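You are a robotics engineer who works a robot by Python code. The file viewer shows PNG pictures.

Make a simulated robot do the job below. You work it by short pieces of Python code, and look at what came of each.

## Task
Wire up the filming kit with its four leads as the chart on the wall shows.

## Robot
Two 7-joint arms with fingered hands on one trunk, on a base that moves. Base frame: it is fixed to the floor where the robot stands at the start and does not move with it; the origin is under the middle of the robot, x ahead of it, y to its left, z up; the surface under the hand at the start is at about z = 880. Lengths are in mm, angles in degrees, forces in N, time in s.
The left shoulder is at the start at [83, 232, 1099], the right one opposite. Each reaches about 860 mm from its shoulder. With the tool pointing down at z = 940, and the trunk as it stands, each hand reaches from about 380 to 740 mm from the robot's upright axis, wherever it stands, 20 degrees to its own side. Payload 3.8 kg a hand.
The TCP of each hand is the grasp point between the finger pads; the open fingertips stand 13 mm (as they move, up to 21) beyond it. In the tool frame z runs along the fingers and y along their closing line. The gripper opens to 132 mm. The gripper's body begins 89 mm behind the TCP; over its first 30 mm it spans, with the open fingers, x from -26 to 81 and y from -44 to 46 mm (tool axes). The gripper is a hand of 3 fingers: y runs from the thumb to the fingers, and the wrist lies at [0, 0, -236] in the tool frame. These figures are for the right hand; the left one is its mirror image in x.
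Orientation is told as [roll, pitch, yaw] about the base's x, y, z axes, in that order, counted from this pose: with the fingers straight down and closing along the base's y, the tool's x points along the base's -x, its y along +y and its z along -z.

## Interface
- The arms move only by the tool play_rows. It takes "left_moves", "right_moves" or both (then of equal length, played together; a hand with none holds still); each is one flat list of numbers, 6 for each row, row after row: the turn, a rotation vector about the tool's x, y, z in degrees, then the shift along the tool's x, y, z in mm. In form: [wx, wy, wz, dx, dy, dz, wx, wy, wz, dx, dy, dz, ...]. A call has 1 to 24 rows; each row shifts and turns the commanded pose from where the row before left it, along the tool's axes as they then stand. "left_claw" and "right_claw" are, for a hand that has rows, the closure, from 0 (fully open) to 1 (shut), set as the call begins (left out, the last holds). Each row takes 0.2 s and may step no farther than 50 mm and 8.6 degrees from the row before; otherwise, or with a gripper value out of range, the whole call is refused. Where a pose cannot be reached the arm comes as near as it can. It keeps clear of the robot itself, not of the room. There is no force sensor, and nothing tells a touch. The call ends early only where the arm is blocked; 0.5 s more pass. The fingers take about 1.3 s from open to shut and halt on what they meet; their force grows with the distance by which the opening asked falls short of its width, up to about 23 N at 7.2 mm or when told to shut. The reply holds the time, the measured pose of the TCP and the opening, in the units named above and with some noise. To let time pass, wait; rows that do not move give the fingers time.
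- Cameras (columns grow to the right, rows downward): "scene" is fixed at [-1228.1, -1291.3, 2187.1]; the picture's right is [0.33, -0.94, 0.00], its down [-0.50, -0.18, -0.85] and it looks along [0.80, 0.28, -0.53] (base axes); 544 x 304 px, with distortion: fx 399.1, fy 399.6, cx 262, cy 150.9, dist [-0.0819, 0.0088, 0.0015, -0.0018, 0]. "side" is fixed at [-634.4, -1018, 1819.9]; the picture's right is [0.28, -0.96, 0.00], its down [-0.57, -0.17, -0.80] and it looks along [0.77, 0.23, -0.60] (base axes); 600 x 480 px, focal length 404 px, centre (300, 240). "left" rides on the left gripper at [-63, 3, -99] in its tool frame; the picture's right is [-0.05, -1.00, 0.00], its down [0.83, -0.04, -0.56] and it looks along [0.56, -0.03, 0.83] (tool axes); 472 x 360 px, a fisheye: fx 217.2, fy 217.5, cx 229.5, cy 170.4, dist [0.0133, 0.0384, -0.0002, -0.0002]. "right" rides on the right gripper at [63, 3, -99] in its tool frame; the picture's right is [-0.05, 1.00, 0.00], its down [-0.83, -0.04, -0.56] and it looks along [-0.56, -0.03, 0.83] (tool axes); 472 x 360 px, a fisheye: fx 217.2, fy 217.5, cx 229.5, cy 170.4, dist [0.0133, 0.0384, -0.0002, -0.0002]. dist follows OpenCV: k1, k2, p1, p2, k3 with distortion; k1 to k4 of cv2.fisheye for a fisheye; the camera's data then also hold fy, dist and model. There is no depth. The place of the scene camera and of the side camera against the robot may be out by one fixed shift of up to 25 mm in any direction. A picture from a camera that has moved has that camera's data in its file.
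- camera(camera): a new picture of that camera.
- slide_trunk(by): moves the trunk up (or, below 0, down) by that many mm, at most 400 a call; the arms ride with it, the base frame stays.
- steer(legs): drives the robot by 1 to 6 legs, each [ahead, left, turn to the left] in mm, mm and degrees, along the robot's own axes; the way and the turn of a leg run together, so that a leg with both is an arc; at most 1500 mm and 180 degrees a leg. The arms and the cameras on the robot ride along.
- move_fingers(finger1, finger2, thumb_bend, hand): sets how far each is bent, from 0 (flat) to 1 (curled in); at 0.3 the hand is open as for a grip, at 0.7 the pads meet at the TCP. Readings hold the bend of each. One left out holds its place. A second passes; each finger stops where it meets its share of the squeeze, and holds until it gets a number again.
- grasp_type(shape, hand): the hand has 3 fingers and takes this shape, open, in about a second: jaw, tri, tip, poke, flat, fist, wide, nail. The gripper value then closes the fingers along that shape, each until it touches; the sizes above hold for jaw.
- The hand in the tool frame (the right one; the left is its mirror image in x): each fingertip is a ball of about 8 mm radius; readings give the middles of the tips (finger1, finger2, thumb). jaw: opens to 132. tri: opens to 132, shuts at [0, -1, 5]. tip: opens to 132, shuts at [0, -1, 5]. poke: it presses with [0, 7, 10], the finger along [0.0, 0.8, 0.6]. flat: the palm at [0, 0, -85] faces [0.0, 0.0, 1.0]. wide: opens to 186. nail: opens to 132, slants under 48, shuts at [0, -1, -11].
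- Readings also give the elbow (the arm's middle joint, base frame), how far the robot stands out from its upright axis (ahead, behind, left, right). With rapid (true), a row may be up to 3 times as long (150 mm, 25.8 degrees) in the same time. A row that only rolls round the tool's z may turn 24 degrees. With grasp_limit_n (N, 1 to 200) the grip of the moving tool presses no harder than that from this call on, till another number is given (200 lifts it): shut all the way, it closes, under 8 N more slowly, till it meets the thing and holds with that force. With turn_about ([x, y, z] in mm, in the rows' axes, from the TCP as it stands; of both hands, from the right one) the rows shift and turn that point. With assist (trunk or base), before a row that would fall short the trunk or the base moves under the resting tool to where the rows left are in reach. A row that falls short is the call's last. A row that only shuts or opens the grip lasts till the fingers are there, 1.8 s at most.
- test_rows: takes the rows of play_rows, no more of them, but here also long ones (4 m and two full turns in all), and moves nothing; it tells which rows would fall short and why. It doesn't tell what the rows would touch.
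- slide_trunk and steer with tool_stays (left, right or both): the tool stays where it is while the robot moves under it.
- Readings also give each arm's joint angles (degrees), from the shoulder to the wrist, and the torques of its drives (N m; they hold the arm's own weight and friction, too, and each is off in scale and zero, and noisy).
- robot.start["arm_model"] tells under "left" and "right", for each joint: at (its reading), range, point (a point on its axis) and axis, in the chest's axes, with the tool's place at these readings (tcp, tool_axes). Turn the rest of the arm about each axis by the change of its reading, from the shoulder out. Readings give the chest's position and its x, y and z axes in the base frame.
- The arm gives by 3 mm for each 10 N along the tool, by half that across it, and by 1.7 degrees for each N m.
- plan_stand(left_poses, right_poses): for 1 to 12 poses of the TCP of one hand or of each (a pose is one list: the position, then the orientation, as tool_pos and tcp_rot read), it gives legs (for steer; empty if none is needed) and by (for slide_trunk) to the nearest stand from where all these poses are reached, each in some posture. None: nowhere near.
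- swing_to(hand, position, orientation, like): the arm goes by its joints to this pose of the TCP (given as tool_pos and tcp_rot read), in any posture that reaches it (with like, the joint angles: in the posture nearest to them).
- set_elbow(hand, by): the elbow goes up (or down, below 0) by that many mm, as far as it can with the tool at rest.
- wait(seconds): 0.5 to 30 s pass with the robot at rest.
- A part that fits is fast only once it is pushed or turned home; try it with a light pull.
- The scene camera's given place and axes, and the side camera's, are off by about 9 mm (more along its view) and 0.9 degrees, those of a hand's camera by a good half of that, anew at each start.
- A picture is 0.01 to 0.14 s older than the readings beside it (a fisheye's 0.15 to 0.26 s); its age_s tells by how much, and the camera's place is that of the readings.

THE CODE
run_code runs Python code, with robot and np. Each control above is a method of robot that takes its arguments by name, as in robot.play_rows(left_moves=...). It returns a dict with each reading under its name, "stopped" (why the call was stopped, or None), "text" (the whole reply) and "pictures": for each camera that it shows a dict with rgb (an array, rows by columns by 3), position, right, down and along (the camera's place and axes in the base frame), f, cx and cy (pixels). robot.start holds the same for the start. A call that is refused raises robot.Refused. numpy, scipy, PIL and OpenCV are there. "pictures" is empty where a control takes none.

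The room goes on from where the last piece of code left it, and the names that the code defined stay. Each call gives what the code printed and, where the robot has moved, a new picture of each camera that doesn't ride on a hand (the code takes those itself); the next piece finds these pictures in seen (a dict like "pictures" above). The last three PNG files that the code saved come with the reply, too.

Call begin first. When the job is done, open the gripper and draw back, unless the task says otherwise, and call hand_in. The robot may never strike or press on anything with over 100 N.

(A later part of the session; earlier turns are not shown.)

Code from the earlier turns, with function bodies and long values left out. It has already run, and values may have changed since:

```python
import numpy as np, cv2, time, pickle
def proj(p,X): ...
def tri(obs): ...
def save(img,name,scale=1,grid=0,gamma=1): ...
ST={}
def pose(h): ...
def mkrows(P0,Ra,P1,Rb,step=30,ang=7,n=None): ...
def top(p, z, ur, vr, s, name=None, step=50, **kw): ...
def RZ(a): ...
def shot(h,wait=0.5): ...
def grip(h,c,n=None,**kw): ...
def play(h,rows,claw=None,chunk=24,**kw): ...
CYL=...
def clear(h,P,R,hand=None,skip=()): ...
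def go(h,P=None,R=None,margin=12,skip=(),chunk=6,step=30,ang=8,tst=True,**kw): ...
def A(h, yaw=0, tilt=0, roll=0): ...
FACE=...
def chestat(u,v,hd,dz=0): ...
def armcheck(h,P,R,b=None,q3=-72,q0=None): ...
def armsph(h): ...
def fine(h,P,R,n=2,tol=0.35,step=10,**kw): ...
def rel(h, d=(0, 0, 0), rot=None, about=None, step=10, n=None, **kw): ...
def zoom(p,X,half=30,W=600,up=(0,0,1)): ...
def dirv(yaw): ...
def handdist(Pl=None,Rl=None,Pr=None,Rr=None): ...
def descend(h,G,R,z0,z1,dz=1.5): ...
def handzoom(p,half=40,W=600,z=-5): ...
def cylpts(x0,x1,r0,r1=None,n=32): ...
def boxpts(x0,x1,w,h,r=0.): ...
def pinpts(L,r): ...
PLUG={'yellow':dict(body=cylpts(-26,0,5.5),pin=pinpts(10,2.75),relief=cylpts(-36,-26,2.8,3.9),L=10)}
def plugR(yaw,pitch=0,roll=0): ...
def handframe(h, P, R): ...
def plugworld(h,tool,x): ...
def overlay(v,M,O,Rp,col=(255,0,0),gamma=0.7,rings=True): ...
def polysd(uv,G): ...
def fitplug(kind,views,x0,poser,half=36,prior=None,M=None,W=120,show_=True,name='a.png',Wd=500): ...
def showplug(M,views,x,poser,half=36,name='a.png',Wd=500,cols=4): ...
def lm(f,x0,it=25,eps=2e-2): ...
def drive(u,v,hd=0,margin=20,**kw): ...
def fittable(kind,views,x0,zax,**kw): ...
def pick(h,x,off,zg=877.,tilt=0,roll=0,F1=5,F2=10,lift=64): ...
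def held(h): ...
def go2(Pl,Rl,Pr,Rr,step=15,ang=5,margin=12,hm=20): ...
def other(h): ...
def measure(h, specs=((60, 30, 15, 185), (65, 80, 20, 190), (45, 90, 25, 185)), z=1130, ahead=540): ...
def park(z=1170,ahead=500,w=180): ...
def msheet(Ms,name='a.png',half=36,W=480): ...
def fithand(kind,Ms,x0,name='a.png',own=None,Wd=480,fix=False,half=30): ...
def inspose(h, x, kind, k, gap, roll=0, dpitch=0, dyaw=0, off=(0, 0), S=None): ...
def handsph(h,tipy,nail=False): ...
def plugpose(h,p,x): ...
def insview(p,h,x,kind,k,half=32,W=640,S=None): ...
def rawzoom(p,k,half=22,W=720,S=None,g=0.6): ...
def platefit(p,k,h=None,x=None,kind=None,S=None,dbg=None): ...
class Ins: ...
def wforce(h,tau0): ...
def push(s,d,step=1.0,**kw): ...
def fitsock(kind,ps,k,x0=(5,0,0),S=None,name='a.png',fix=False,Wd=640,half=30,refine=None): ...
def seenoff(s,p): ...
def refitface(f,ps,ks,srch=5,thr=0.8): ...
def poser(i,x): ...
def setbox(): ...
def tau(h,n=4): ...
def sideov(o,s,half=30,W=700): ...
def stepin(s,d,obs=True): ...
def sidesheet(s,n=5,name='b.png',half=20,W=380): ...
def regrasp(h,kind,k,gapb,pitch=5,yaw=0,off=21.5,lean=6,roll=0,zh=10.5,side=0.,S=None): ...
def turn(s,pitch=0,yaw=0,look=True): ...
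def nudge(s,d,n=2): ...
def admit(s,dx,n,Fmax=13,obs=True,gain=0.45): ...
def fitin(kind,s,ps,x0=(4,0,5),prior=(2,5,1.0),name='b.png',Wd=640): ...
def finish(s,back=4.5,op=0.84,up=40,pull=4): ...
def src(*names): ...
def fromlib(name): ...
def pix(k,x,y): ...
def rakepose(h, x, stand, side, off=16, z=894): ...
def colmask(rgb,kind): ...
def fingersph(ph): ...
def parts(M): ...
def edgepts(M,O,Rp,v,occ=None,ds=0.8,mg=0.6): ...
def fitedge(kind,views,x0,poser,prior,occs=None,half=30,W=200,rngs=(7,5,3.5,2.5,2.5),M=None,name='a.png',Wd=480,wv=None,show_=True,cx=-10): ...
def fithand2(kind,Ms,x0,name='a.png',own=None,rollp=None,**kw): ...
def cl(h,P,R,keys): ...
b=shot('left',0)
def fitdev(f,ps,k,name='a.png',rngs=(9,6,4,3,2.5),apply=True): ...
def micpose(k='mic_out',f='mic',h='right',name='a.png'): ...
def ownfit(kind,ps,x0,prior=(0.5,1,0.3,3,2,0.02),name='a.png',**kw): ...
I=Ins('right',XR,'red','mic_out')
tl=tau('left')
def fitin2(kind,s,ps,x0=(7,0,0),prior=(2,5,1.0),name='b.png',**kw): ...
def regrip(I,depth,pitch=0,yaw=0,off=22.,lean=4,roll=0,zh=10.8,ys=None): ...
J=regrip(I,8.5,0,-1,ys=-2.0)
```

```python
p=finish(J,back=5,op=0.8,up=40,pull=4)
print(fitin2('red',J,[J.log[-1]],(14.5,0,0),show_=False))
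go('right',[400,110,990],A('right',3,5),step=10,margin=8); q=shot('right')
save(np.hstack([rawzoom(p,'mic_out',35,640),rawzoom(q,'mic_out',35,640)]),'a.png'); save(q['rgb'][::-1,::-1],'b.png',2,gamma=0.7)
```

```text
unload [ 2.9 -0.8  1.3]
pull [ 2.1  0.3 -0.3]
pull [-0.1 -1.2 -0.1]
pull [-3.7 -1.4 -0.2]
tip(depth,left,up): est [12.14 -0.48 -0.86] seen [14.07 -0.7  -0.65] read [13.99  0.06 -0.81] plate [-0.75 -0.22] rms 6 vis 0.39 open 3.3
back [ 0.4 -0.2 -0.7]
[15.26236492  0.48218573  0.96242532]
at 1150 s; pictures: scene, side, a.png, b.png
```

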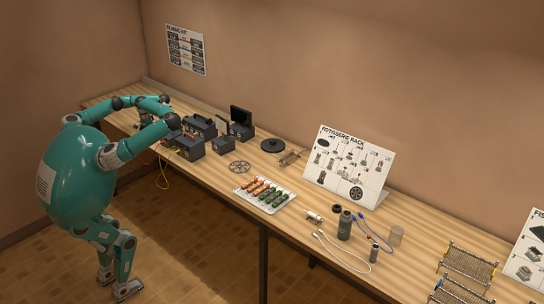

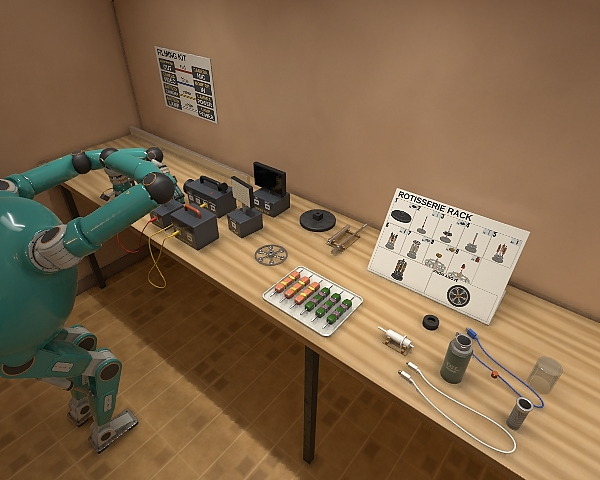

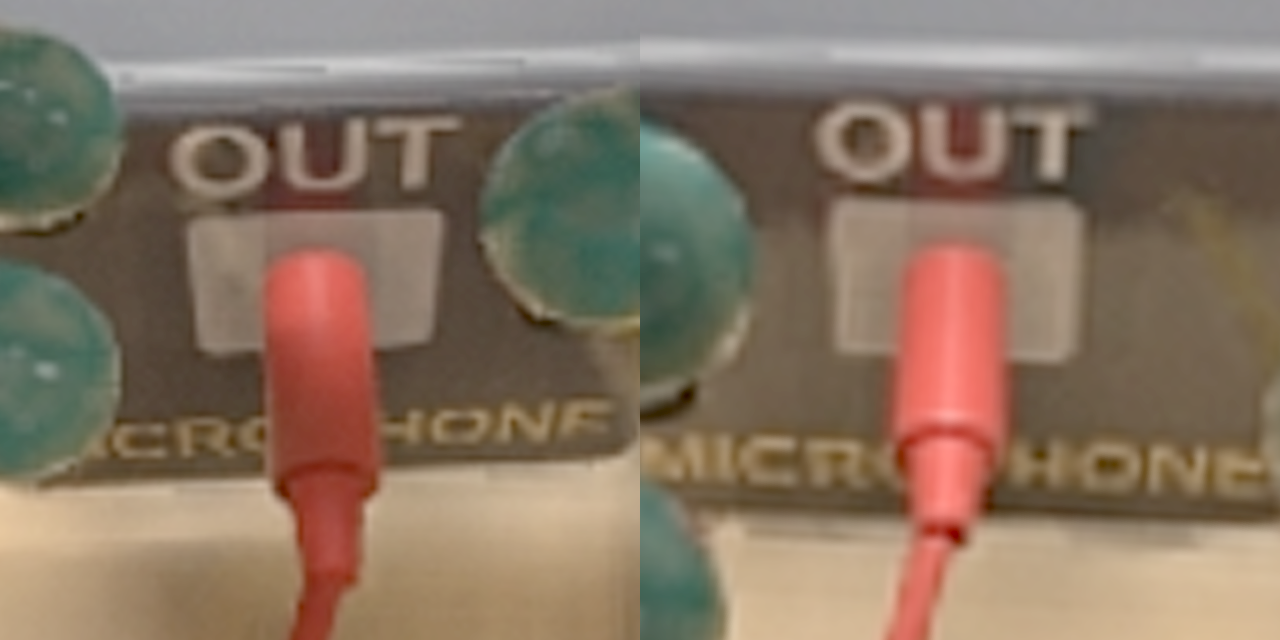

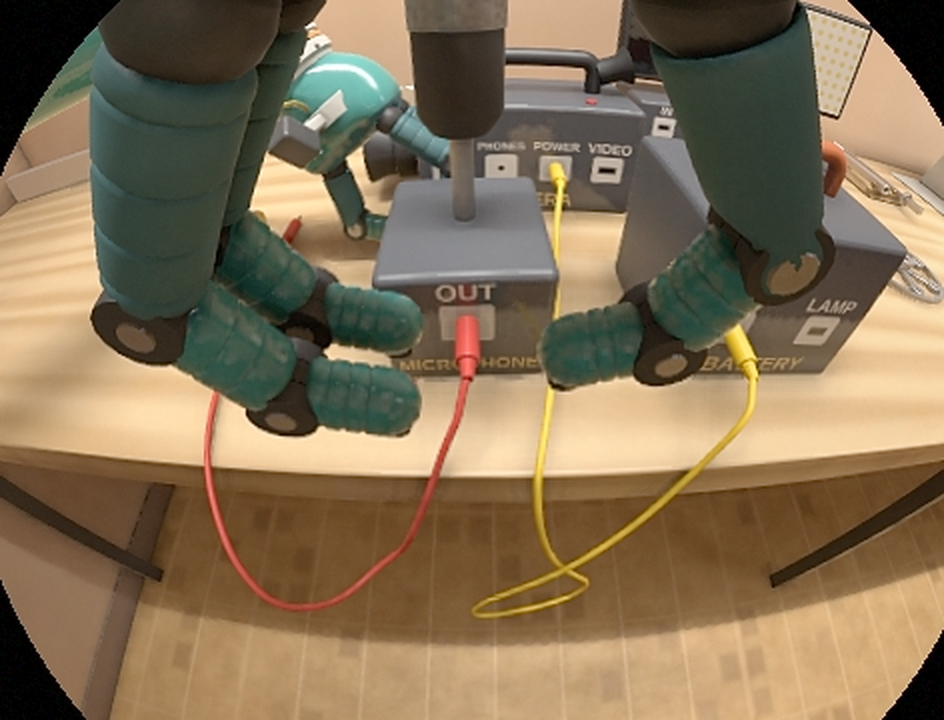

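```python
fitdev('mic',[q],'mic_out',apply=False,name='c.png')
go('right',[430,-40,1100],A('right',20,15),step=20)
rel('left',[12,3,0],step=4); go('left',[632,175,985],A('left',-3,0,30),step=10,margin=8)
go('left',[650,262,975],A('left',0,0,0),step=12); grip('left',0.6); L1=[shot('left')]
go('left',[655,270,930],A('left',0,0,0),step=12,margin=8); L1.append(shot('left'))
X=np.array([680,282,885.5]); 
top(L1[0],885.5,(590,740),(160,380),4,'b.png',step=20,gamma=0.7); save(L1[1]['rgb'][::-1,::-1],'a.png',2,gamma=0.7)
```

```text
mic box fit [487.79 119.27   2.14] centre [541.3 121.3] socket [487.03 117.97 925.  ]
at 1165 s; pictures: scene, side, c.png, b.png, a.png
```

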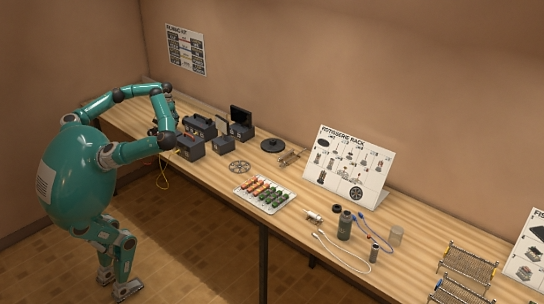

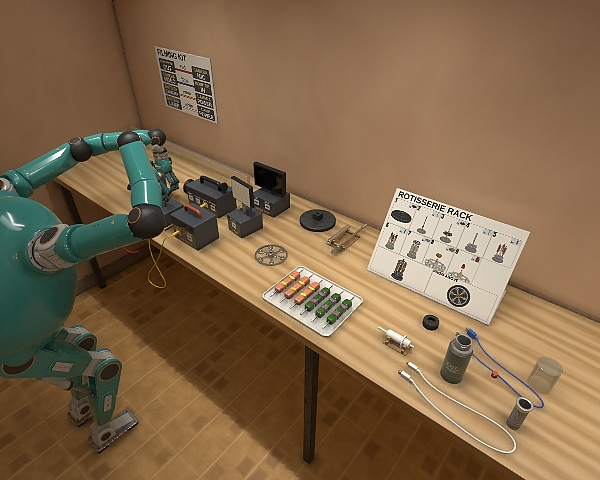

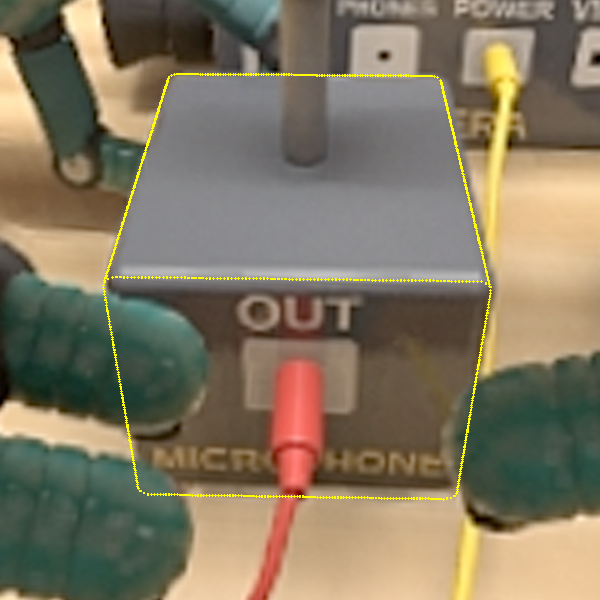

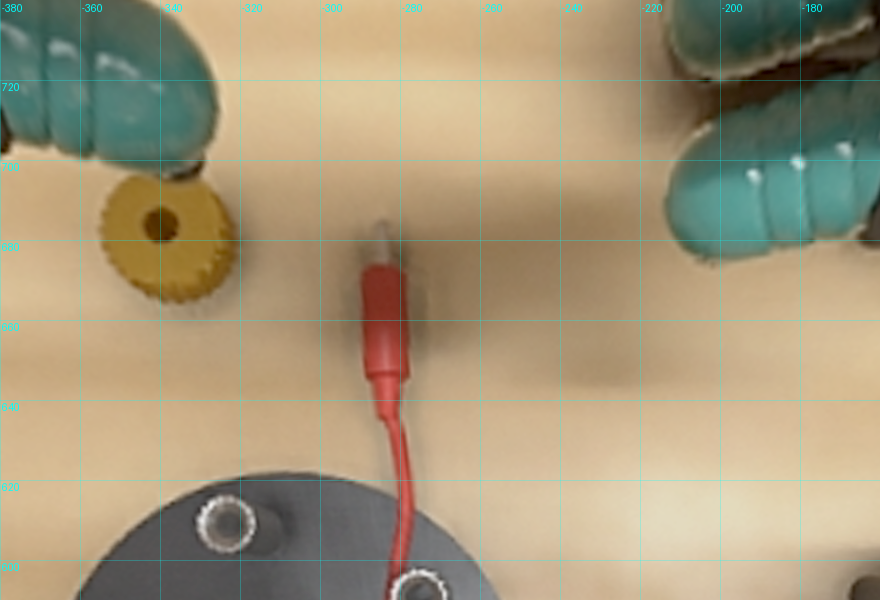

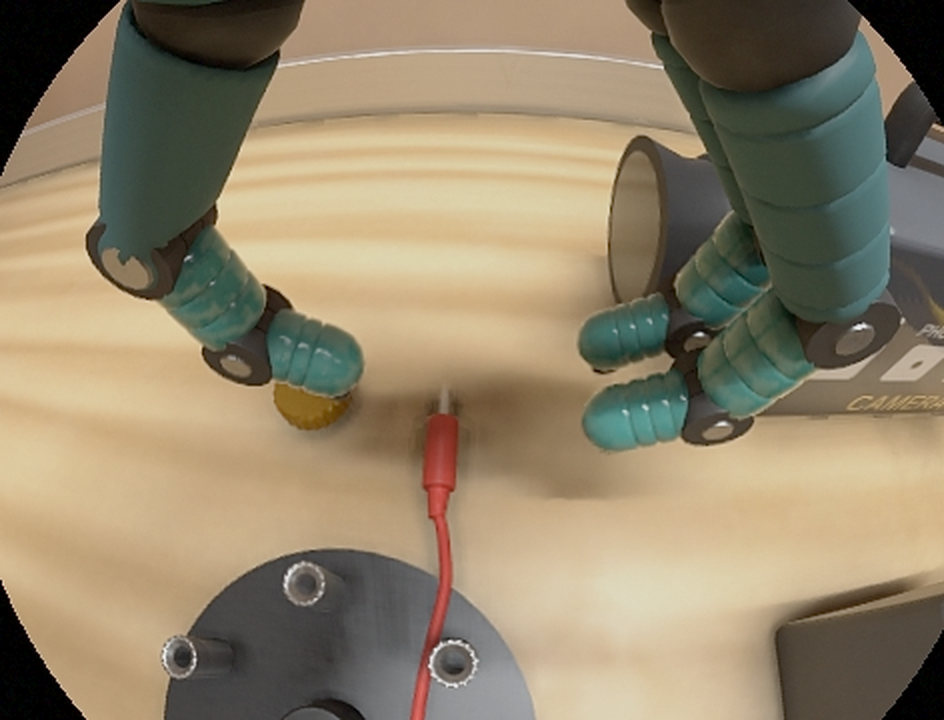

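```python
def fittable2(kind,views,x0,zax,pitch=0,**kw):
    return fitedge(kind,views,x0,lambda i,x:(np.array([x[0],x[1],zax]),plugR(x[2],pitch)),[5,5,15],[fingersph(q) for q in views],**kw)
xa=fittable2('red',L1,[672,284,2],885.5,name='b.png'); print(xa)
print(tri([(L1[0],proj(L1[0],np.array([684,340,885.5]))),(b,proj(b,np.array([692,327.5,880.5])))]))
CYL['nut']=(680,335.5,16,880,894); CYL['disc']=(562,309,62,880,920)
grip('left',0.835); print(ST['left_opening'])
xp=xa+[0,0,4]; G=np.array([xp[0],xp[1],877])-dirv(xp[2])*21+[0,-1+1.2,0]; print(cl('left',G,A('left',xp[2],2),['nut','disc','lens','cam']))
p=fine('left',G+[0,0,28],A('left',xp[2],2),n=1); xa=fittable2('red',L1+[p],xa,885.5,name='b.png'); print(xa); save(p['rgb'][::-1,::-1],'a.png',2,gamma=0.7)
```

```text
[671.45949733 283.9955166    1.79803449]
(array([679.70083616, 336.03538673, 894.097218  ]), [0.08, 0.05])
22.4
{'nut': 11.4, 'disc': 13.7, 'lens': 17.9, 'cam': 52.9}
[671.3053555  283.93676628   1.85573263]
at 1168 s; pictures: scene, side, b.png, a.png
```

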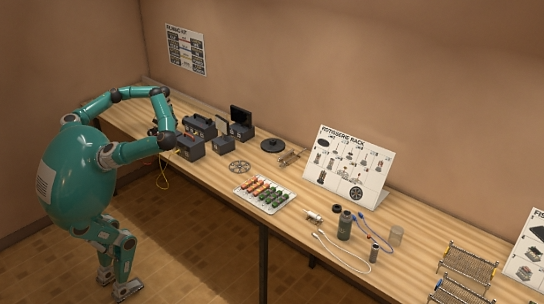

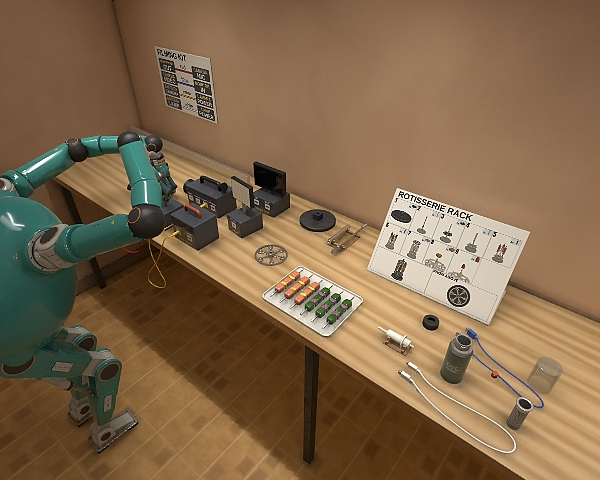

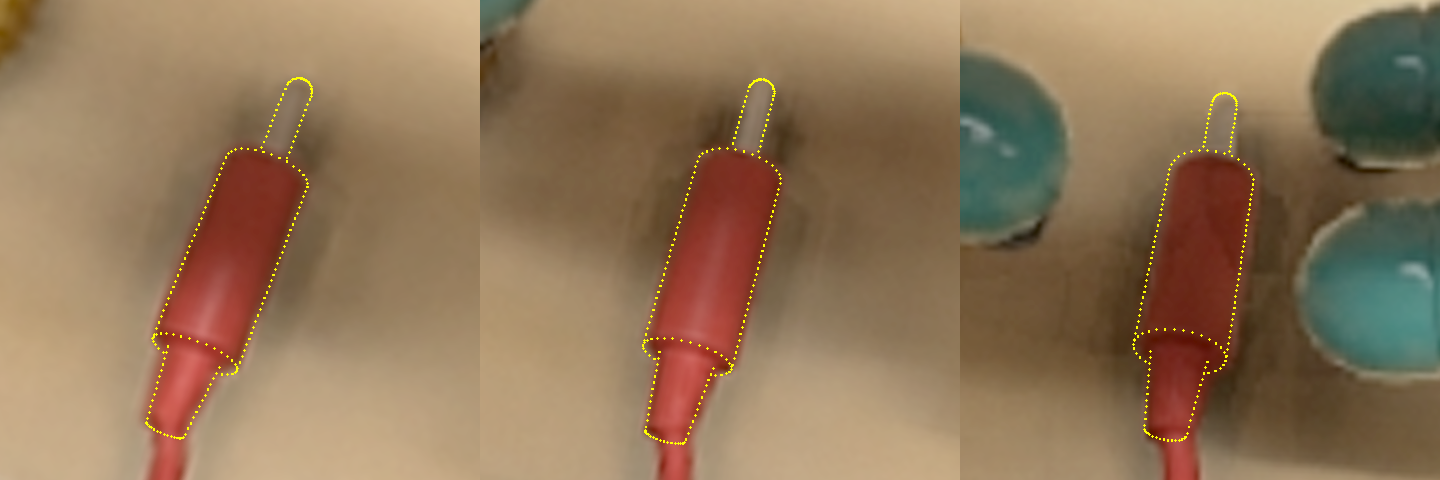

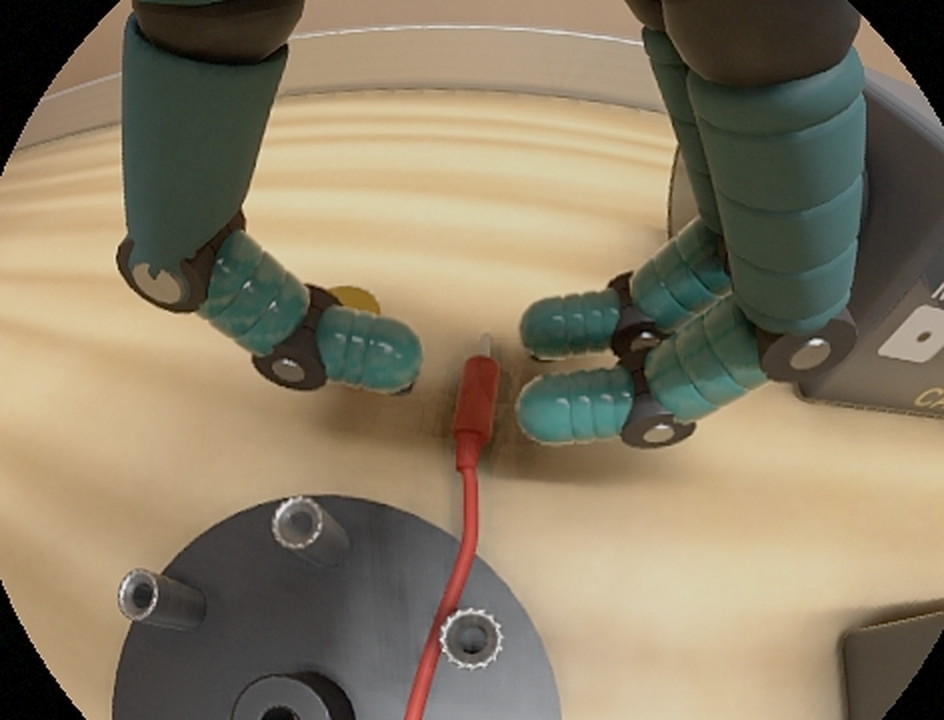

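```python
d=pick('left',xa+[0,0,0.5],20.8,zg=876.4,tilt=1,lift=56); held('left')
rel('left',[-20,0,70],step=10); a=shot('left'); held('left'); save(a['rgb'][::-1,::-1],'b.png',2,gamma=0.7)
XL=ownfit('red',[d,a],np.array([20.8,2.5,9.5,2,0,0]),prior=(1,1,0.5,3,2,0.02),name='c.png')
```

```text
down [649.6 282.5 876. ] [650.6 282.1   0. ]
shut 6.3 [[-12.2, 9.1, -10.9], [12.2, 10.0, -10.9], [0.0, -12.8, -11.9]]
lifted 6.3 [[-12.2, 9.1, -10.9], [12.2, 10.0, -10.9], [0.0, -12.8, -11.9]]
firm 4.3 [[-12.2, 9.1, -10.9], [12.2, 10.0, -10.9], [-0.3, -12.5, -12.4]]
own [21.08  3.09  9.06  4.14 -2.09 -0.  ] tip [35.04  4.1   8.55] was [34.79  2.99  9.5 ]
at 1181 s; pictures: scene, side, a.png, b.png, c.png
```

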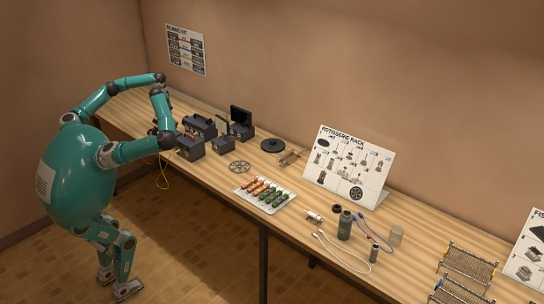

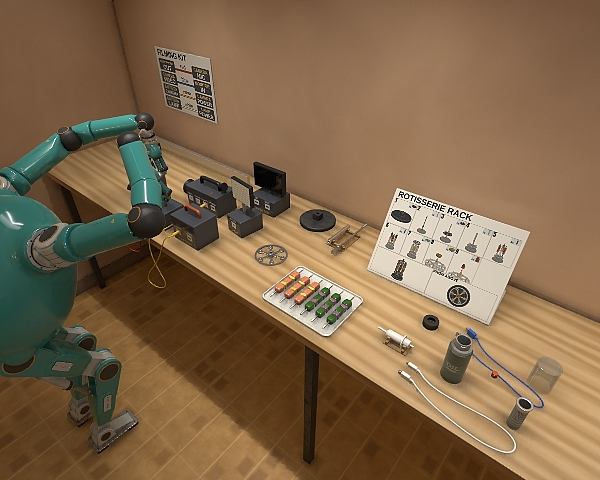

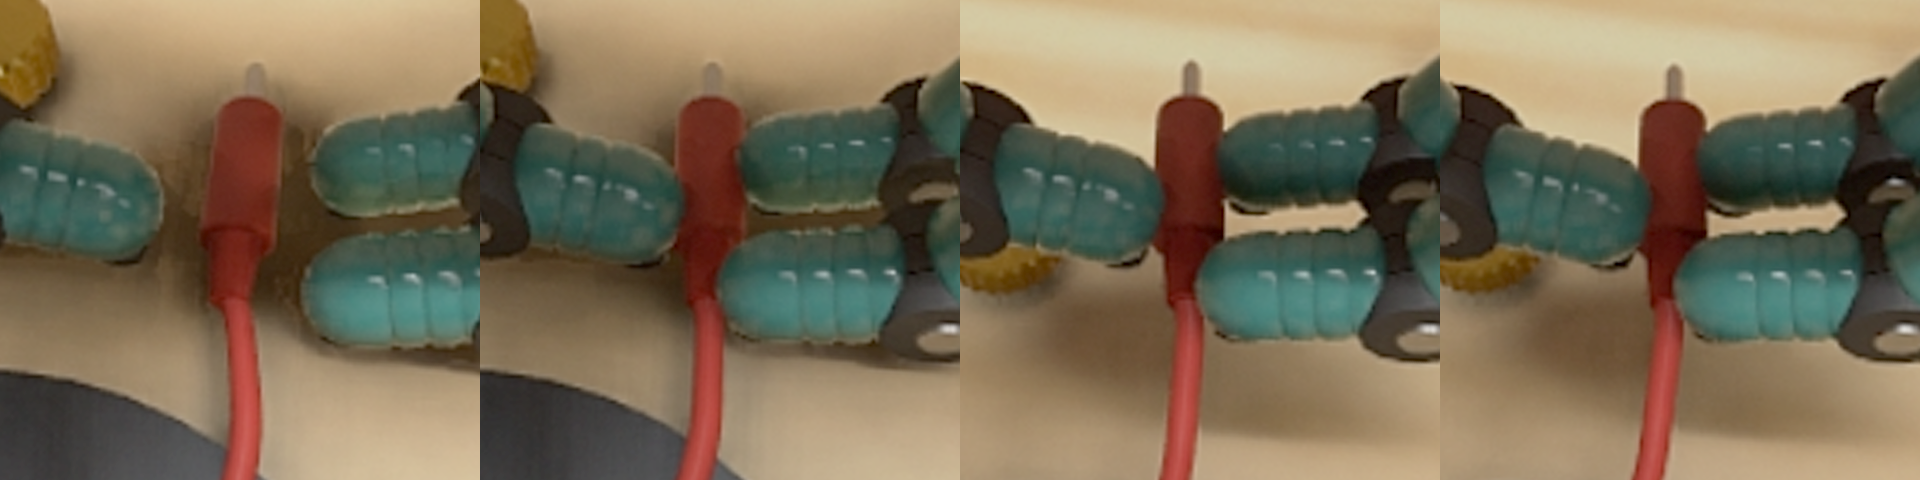

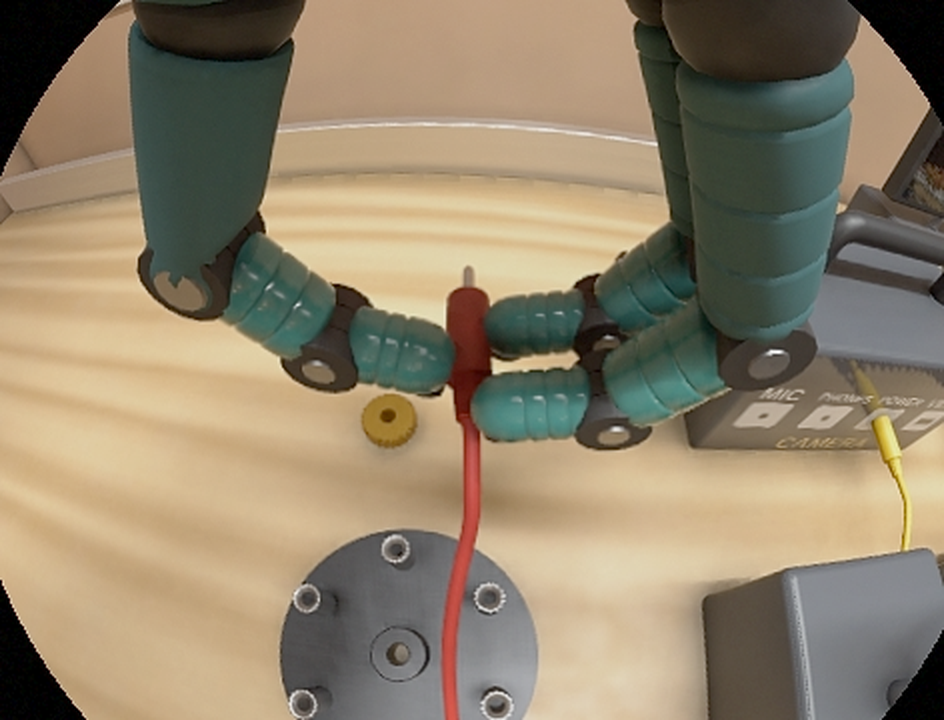

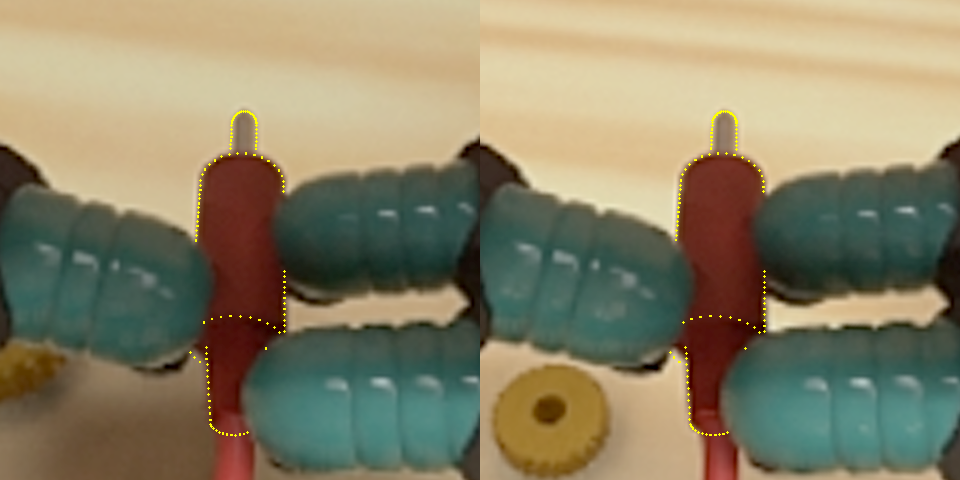

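```python
go('left',[580,280,1100],A('left',-5,5),step=12); held('left')
go('right',[430,-20,1180],A('right',25,20),step=20)
go('left',[530,270,1185],A('left',-20,15),step=15)
ML=measure('left',z=1185,ahead=500); held('left')
XL2=fithand2('red',ML,XL,name='a.png',own=[ML[-1][1]])
save(np.hstack([ML[0][0]['rgb'],ML[0][1]['rgb']])[::-1,::-1],'b.png',1.5,gamma=0.7)
```

```text
36.9 4.3 26.8
39.9 4.3 26.8
50.5 4.3 26.8
left [21.41  3.13  9.26  4.33 -1.25 -0.  ] view offs [-0.03  0.65 -0.13 -0.15  0.04 -0.41] tip [35.36  4.18  8.95]
at 1198 s; pictures: scene, side, a.png, b.png
```

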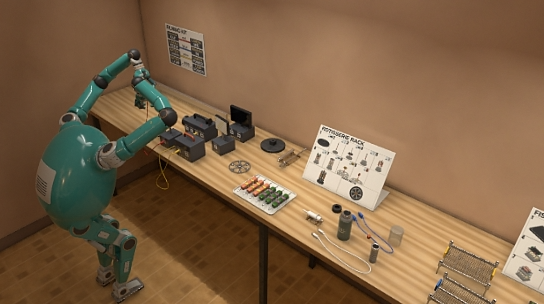

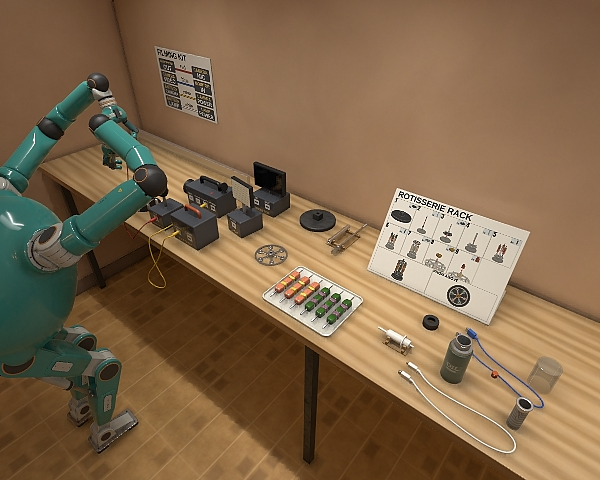

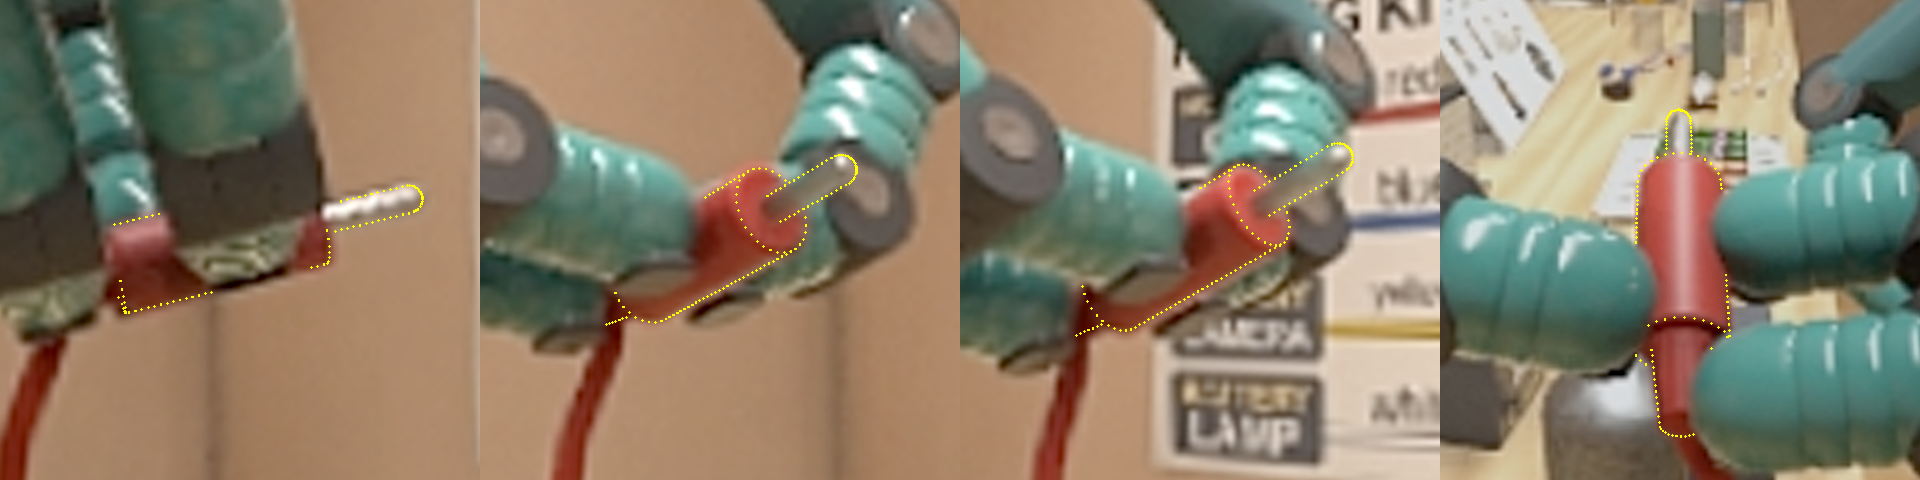

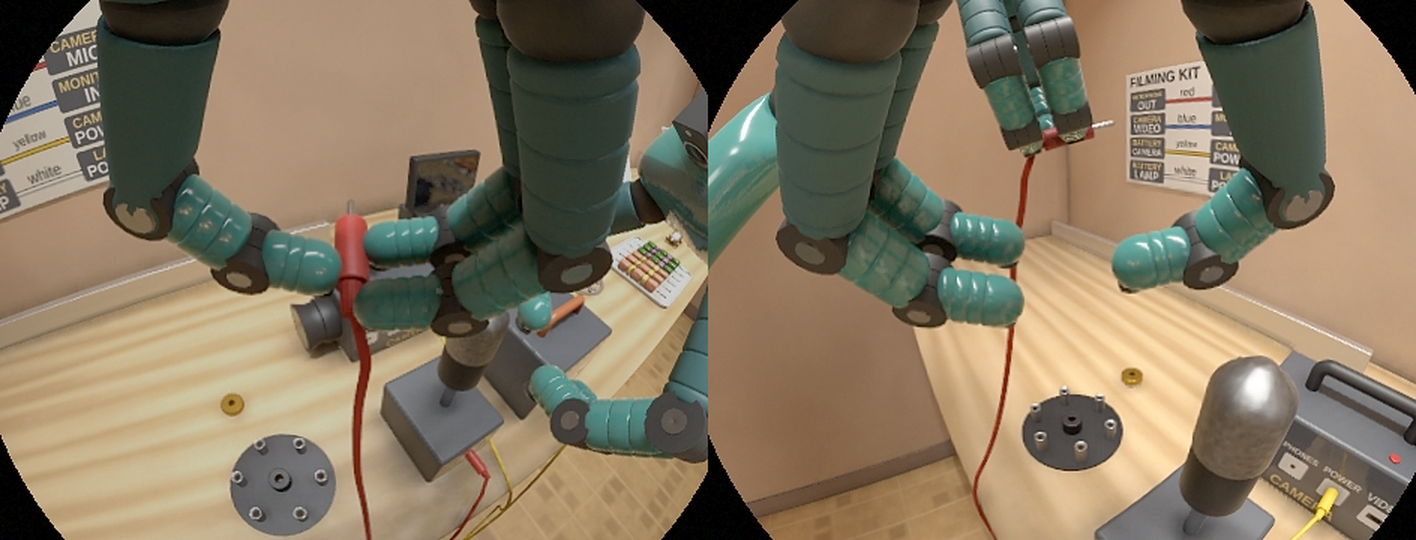

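```python
XL=XL2[:6].copy(); FACE['mic'].update(u=487.8,v=119.8,yaw=2.2); setbox()
go2([520,300,1180],A('left',-30,15),[440,-20,1200],A('right',25,20),step=15,ang=5,hm=12)
go('right',[430,-90,1150],A('right',20,15),step=20)
go('left',[440,260,1080],A('left',0,5,15),step=15); go('left',[440,215,975],A('left',0,0,25),step=12); held('left'); a=shot('left')
go('left',[630,205,968],A('left',0,0,25),step=10,margin=8); b=shot('left'); held('left')
for roll in(10,15,20,25):
  for gap in(6,-14):
    P,R=inspose('left',XL,'red','cam_mic',gap,roll); print(roll,gap,P.round(1),cl('left',P,R,['mic','michead','micpost','cam','lens']),armcheck('left',P,R)[3:])
save(np.hstack([q['rgb'][::-1,::-1] for q in(a,b)]),'a.png',1.8,gamma=0.7)
```

```text
move off by [ 1.7 -0.4 -2.6] 0.1
10 6 [637.2 135.1 915.7] {'mic': 16.8, 'michead': 0.4, 'micpost': 17.1, 'cam': 22.5, 'lens': 46.2} (37, 'michead')
10 -14 [657.2 135.7 915.7] {'mic': 36.7, 'michead': 16.1, 'micpost': 32.0, 'cam': 2.5, 'lens': 26.2} (44, 'michead')
15 6 [637.2 134.3 916. ] {'mic': 17.2, 'michead': 7.0, 'micpost': 22.9, 'cam': 22.5, 'lens': 46.3} (49, 'michead')
15 -14 [657.2 134.9 916. ] {'mic': 37.1, 'michead': 20.9, 'micpost': 36.0, 'cam': 2.5, 'lens': 26.3} (59, 'michead')
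20 6 [637.2 133.6 916.4] {'mic': 17.6, 'michead': 14.2, 'micpost': 28.9, 'cam': 22.5, 'lens': 46.3} (59, 'michead')
20 -14 [657.2 134.2 916.4] {'mic': 37.4, 'michead': 26.4, 'micpost': 40.9, 'cam': 2.5, 'lens': 26.3} (72, 'michead')
25 6 [637.2 132.8 916.8] {'mic': 17.8, 'michead': 21.3, 'micpost': 35.0, 'cam': 22.5, 'lens': 46.3} (71, 'michead')
25 -14 [657.2 133.4 916.8] {'mic': 37.7, 'michead': 32.4, 'micpost': 46.4, 'cam': 2.5, 'lens': 26.3} (85, 'michead')
at 1216 s; pictures: scene, side, a.png
```

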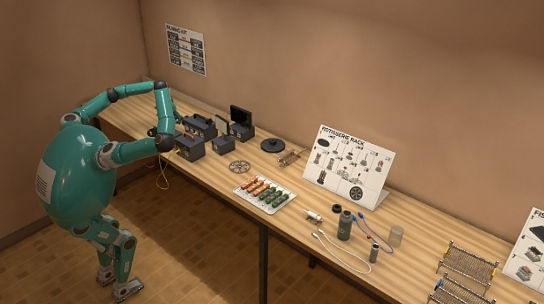

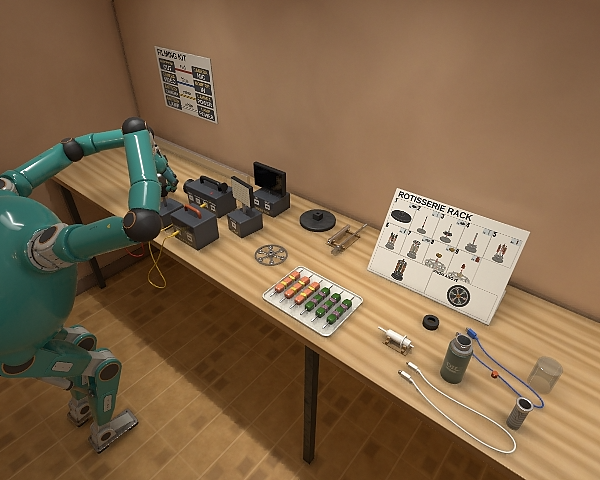

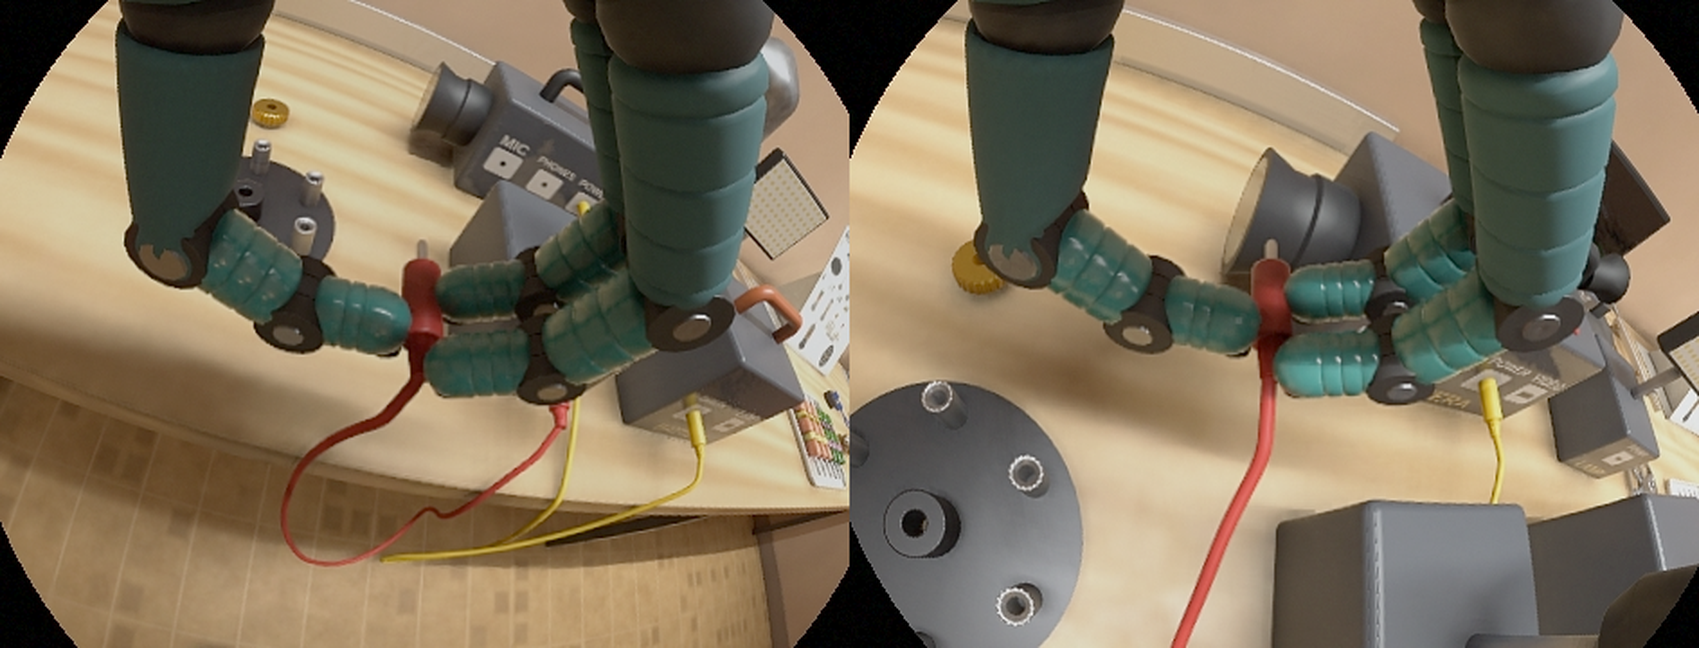

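```python
I=Ins('left',XL,'red','cam_mic',25); P,R=I.target(4.5); lat=RZ(I.S[1])@[0,1,0]
go('left',P+lat*55+[0,0,25],R,step=8,margin=6); go('left',P+lat*50+[0,0,2],R,step=8,margin=6); t1=tau('left'); ps=[shot('left',0)]
for s in(30,14,0): 
    P0,Ra=pose('left'); play('left',mkrows(P0,Ra,P+lat*s,R,4,3)); ps.append(shot('left')); print(wforce('left',t1).round(1),ST['left_opening'])
xl=ownfit('red',ps[-1:],XL,name='b.png')
I.look(); I.sheet(1,'a.png',30,640); save(ps[-1]['rgb'][::-1,::-1],'c.png',2,gamma=0.7)
```

```text
[-0.1 -0.6 -0.8] 4.0
[ 0.1 -0.   0.4] 4.0
[ 0.1 -0.2 -0.3] 4.0
own [20.96  2.79  8.93  3.83 -2.66  0.  ] tip [34.91  3.73  8.28] was [35.36  4.18  8.95]
tip(depth,left,up): est [-4.85  1.02  1.4 ] seen [-4.85  1.02  1.4 ] read [-4.97  1.06  1.23] plate [-0.   -0.26] rms 7 vis 0.78 open 4.0
at 1226 s; pictures: scene, side, b.png, a.png, c.png
```

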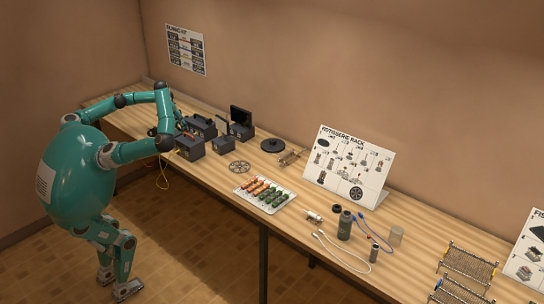

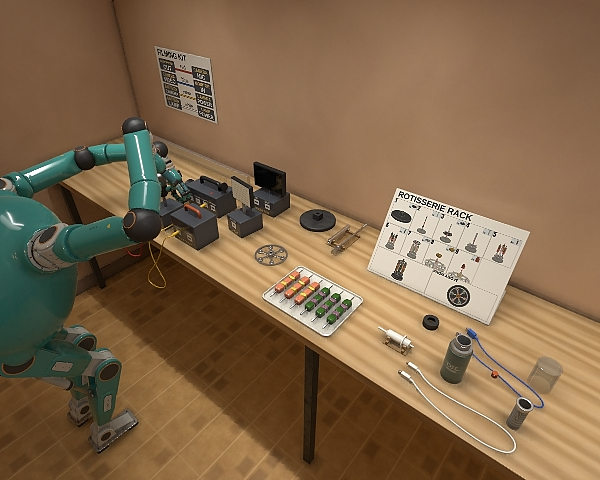

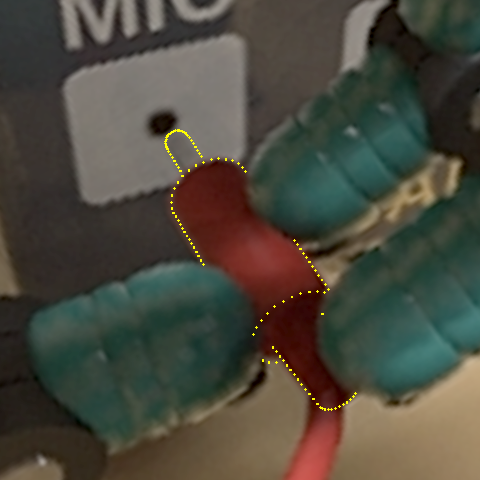

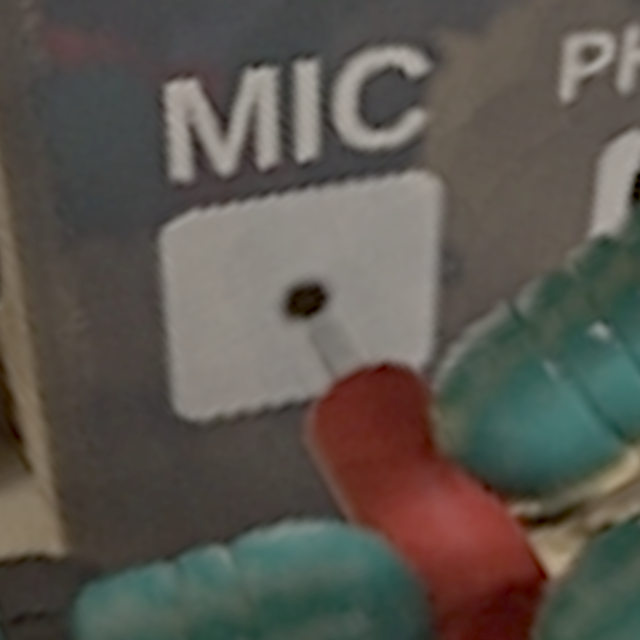

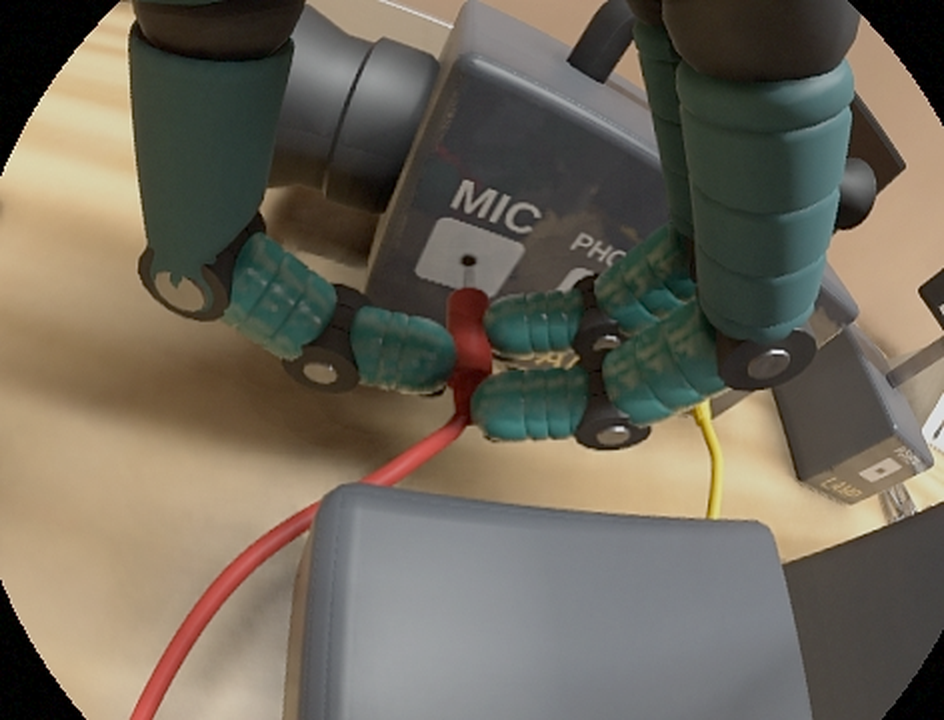

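```python
I.x=(XL+xl)/2; I.to(3.5); I.to(2.0); I.tau0=tau('left')
admit(I,1.2,9,Fmax=5.5,obs=False); I.sheet(8,'a.png',20,240); save(np.hstack([rawzoom(p,'cam_mic',24,480) for p in I.log[-8::2]]),'a.png')
```

```text
tip(depth,left,up): est [-2.67 -0.08  0.09] seen [-2.19 -0.18 -0.26] read [-2.25 -0.37 -0.26] plate [ 0.21 -0.04] rms 8 vis 0.77 open 4.0
tip(depth,left,up): est [-1.69  0.14 -0.56] seen [-0.83 -0.07 -1.16] read [-0.73 -0.15 -0.98] plate [0.05 0.26] rms 8 vis 0.75 open 4.0
tip(depth,left,up): est [-0.49  0.01 -0.73] seen [-0.81 -0.65 -0.64] read [-0.62 -0.95 -0.26] plate [0.24 0.52] rms 8 vis 0.75 open 4.0
   step [ 1.2  -0.14 -0.17] F [-0.1  0.2  0.4]
tip(depth,left,up): est [ 0.71 -0.09 -0.91] seen [ 1.4  -0.84 -1.2 ] read [ 1.61 -1.01 -0.85] plate [0.1  0.51] rms 8 vis 0.72 open 3.9
   step [ 1.2  -0.1  -0.18] F [ 0.5 -0.2  0.2]
tip(depth,left,up): est [ 1.91 -0.   -0.99] seen [ 2.63 -0.83 -1.3 ] read [ 2.76 -1.79 -0.74] plate [0.92 0.66] rms 8 vis 0.71 open 3.9
   step [ 1.2   0.09 -0.08] F [ 0.4 -0.   0.4]
tip(depth,left,up): est [ 3.11  0.   -1.16] seen [ 2.56 -0.29 -1.01] read [ 3.04 -0.52 -0.31] plate [0.07 1.07] rms 8 vis 0.67 open 3.8
   step [ 1.2   0.01 -0.17] F [1.3 0.8 0.6]
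tip(depth,left,up): est [ 4.31 -0.37 -1.43] seen [ 3.61 -0.56 -1.23] read [ 4.01 -1.05 -0.51] plate [0.35 1.03] rms 9 vis 0.67 open 3.8
   step [ 1.2  -0.37 -0.27] F [2.5 0.5 0.1]
tip(depth,left,up): est [ 5.51 -0.58 -1.49] seen [ 3.18 -0.8  -0.92] read [ 3.71 -1.52  0.04] plate [0.55 1.38] rms 9 vis 0.68 open 3.8
   step [ 1.2  -0.21 -0.06] F [4.  0.2 0.2]
tip(depth,left,up): est [ 6.71 -0.68 -1.57] seen [ 4.28 -1.45 -1.31] read [ 4.32 -1.9  -1.08] plate [0.44 0.27] rms 9 vis 0.69 open 3.8
   step [ 1.2  -0.1  -0.08] F [ 5.9 -0.2  0.4]
tip(depth,left,up): est [ 6.71 -0.59 -1.76] seen [ 4.32 -1.43 -1.28] read [ 4.32 -1.9  -1.07] plate [0.47 0.21] rms 8 vis 0.69 open 3.8
   step [ 0.    0.09 -0.2 ] F [ 6.  -0.5 -0.1]
tip(depth,left,up): est [ 6.71 -0.35 -1.7 ] seen [ 4.38 -1.42 -1.3 ] read [ 4.42 -1.86 -1.07] plate [0.43 0.26] rms 9 vis 0.69 open 3.8
   step [0.   0.23 0.06] F [ 5.9 -0.5 -0.1]
at 1245 s; pictures: scene, side, a.png
```

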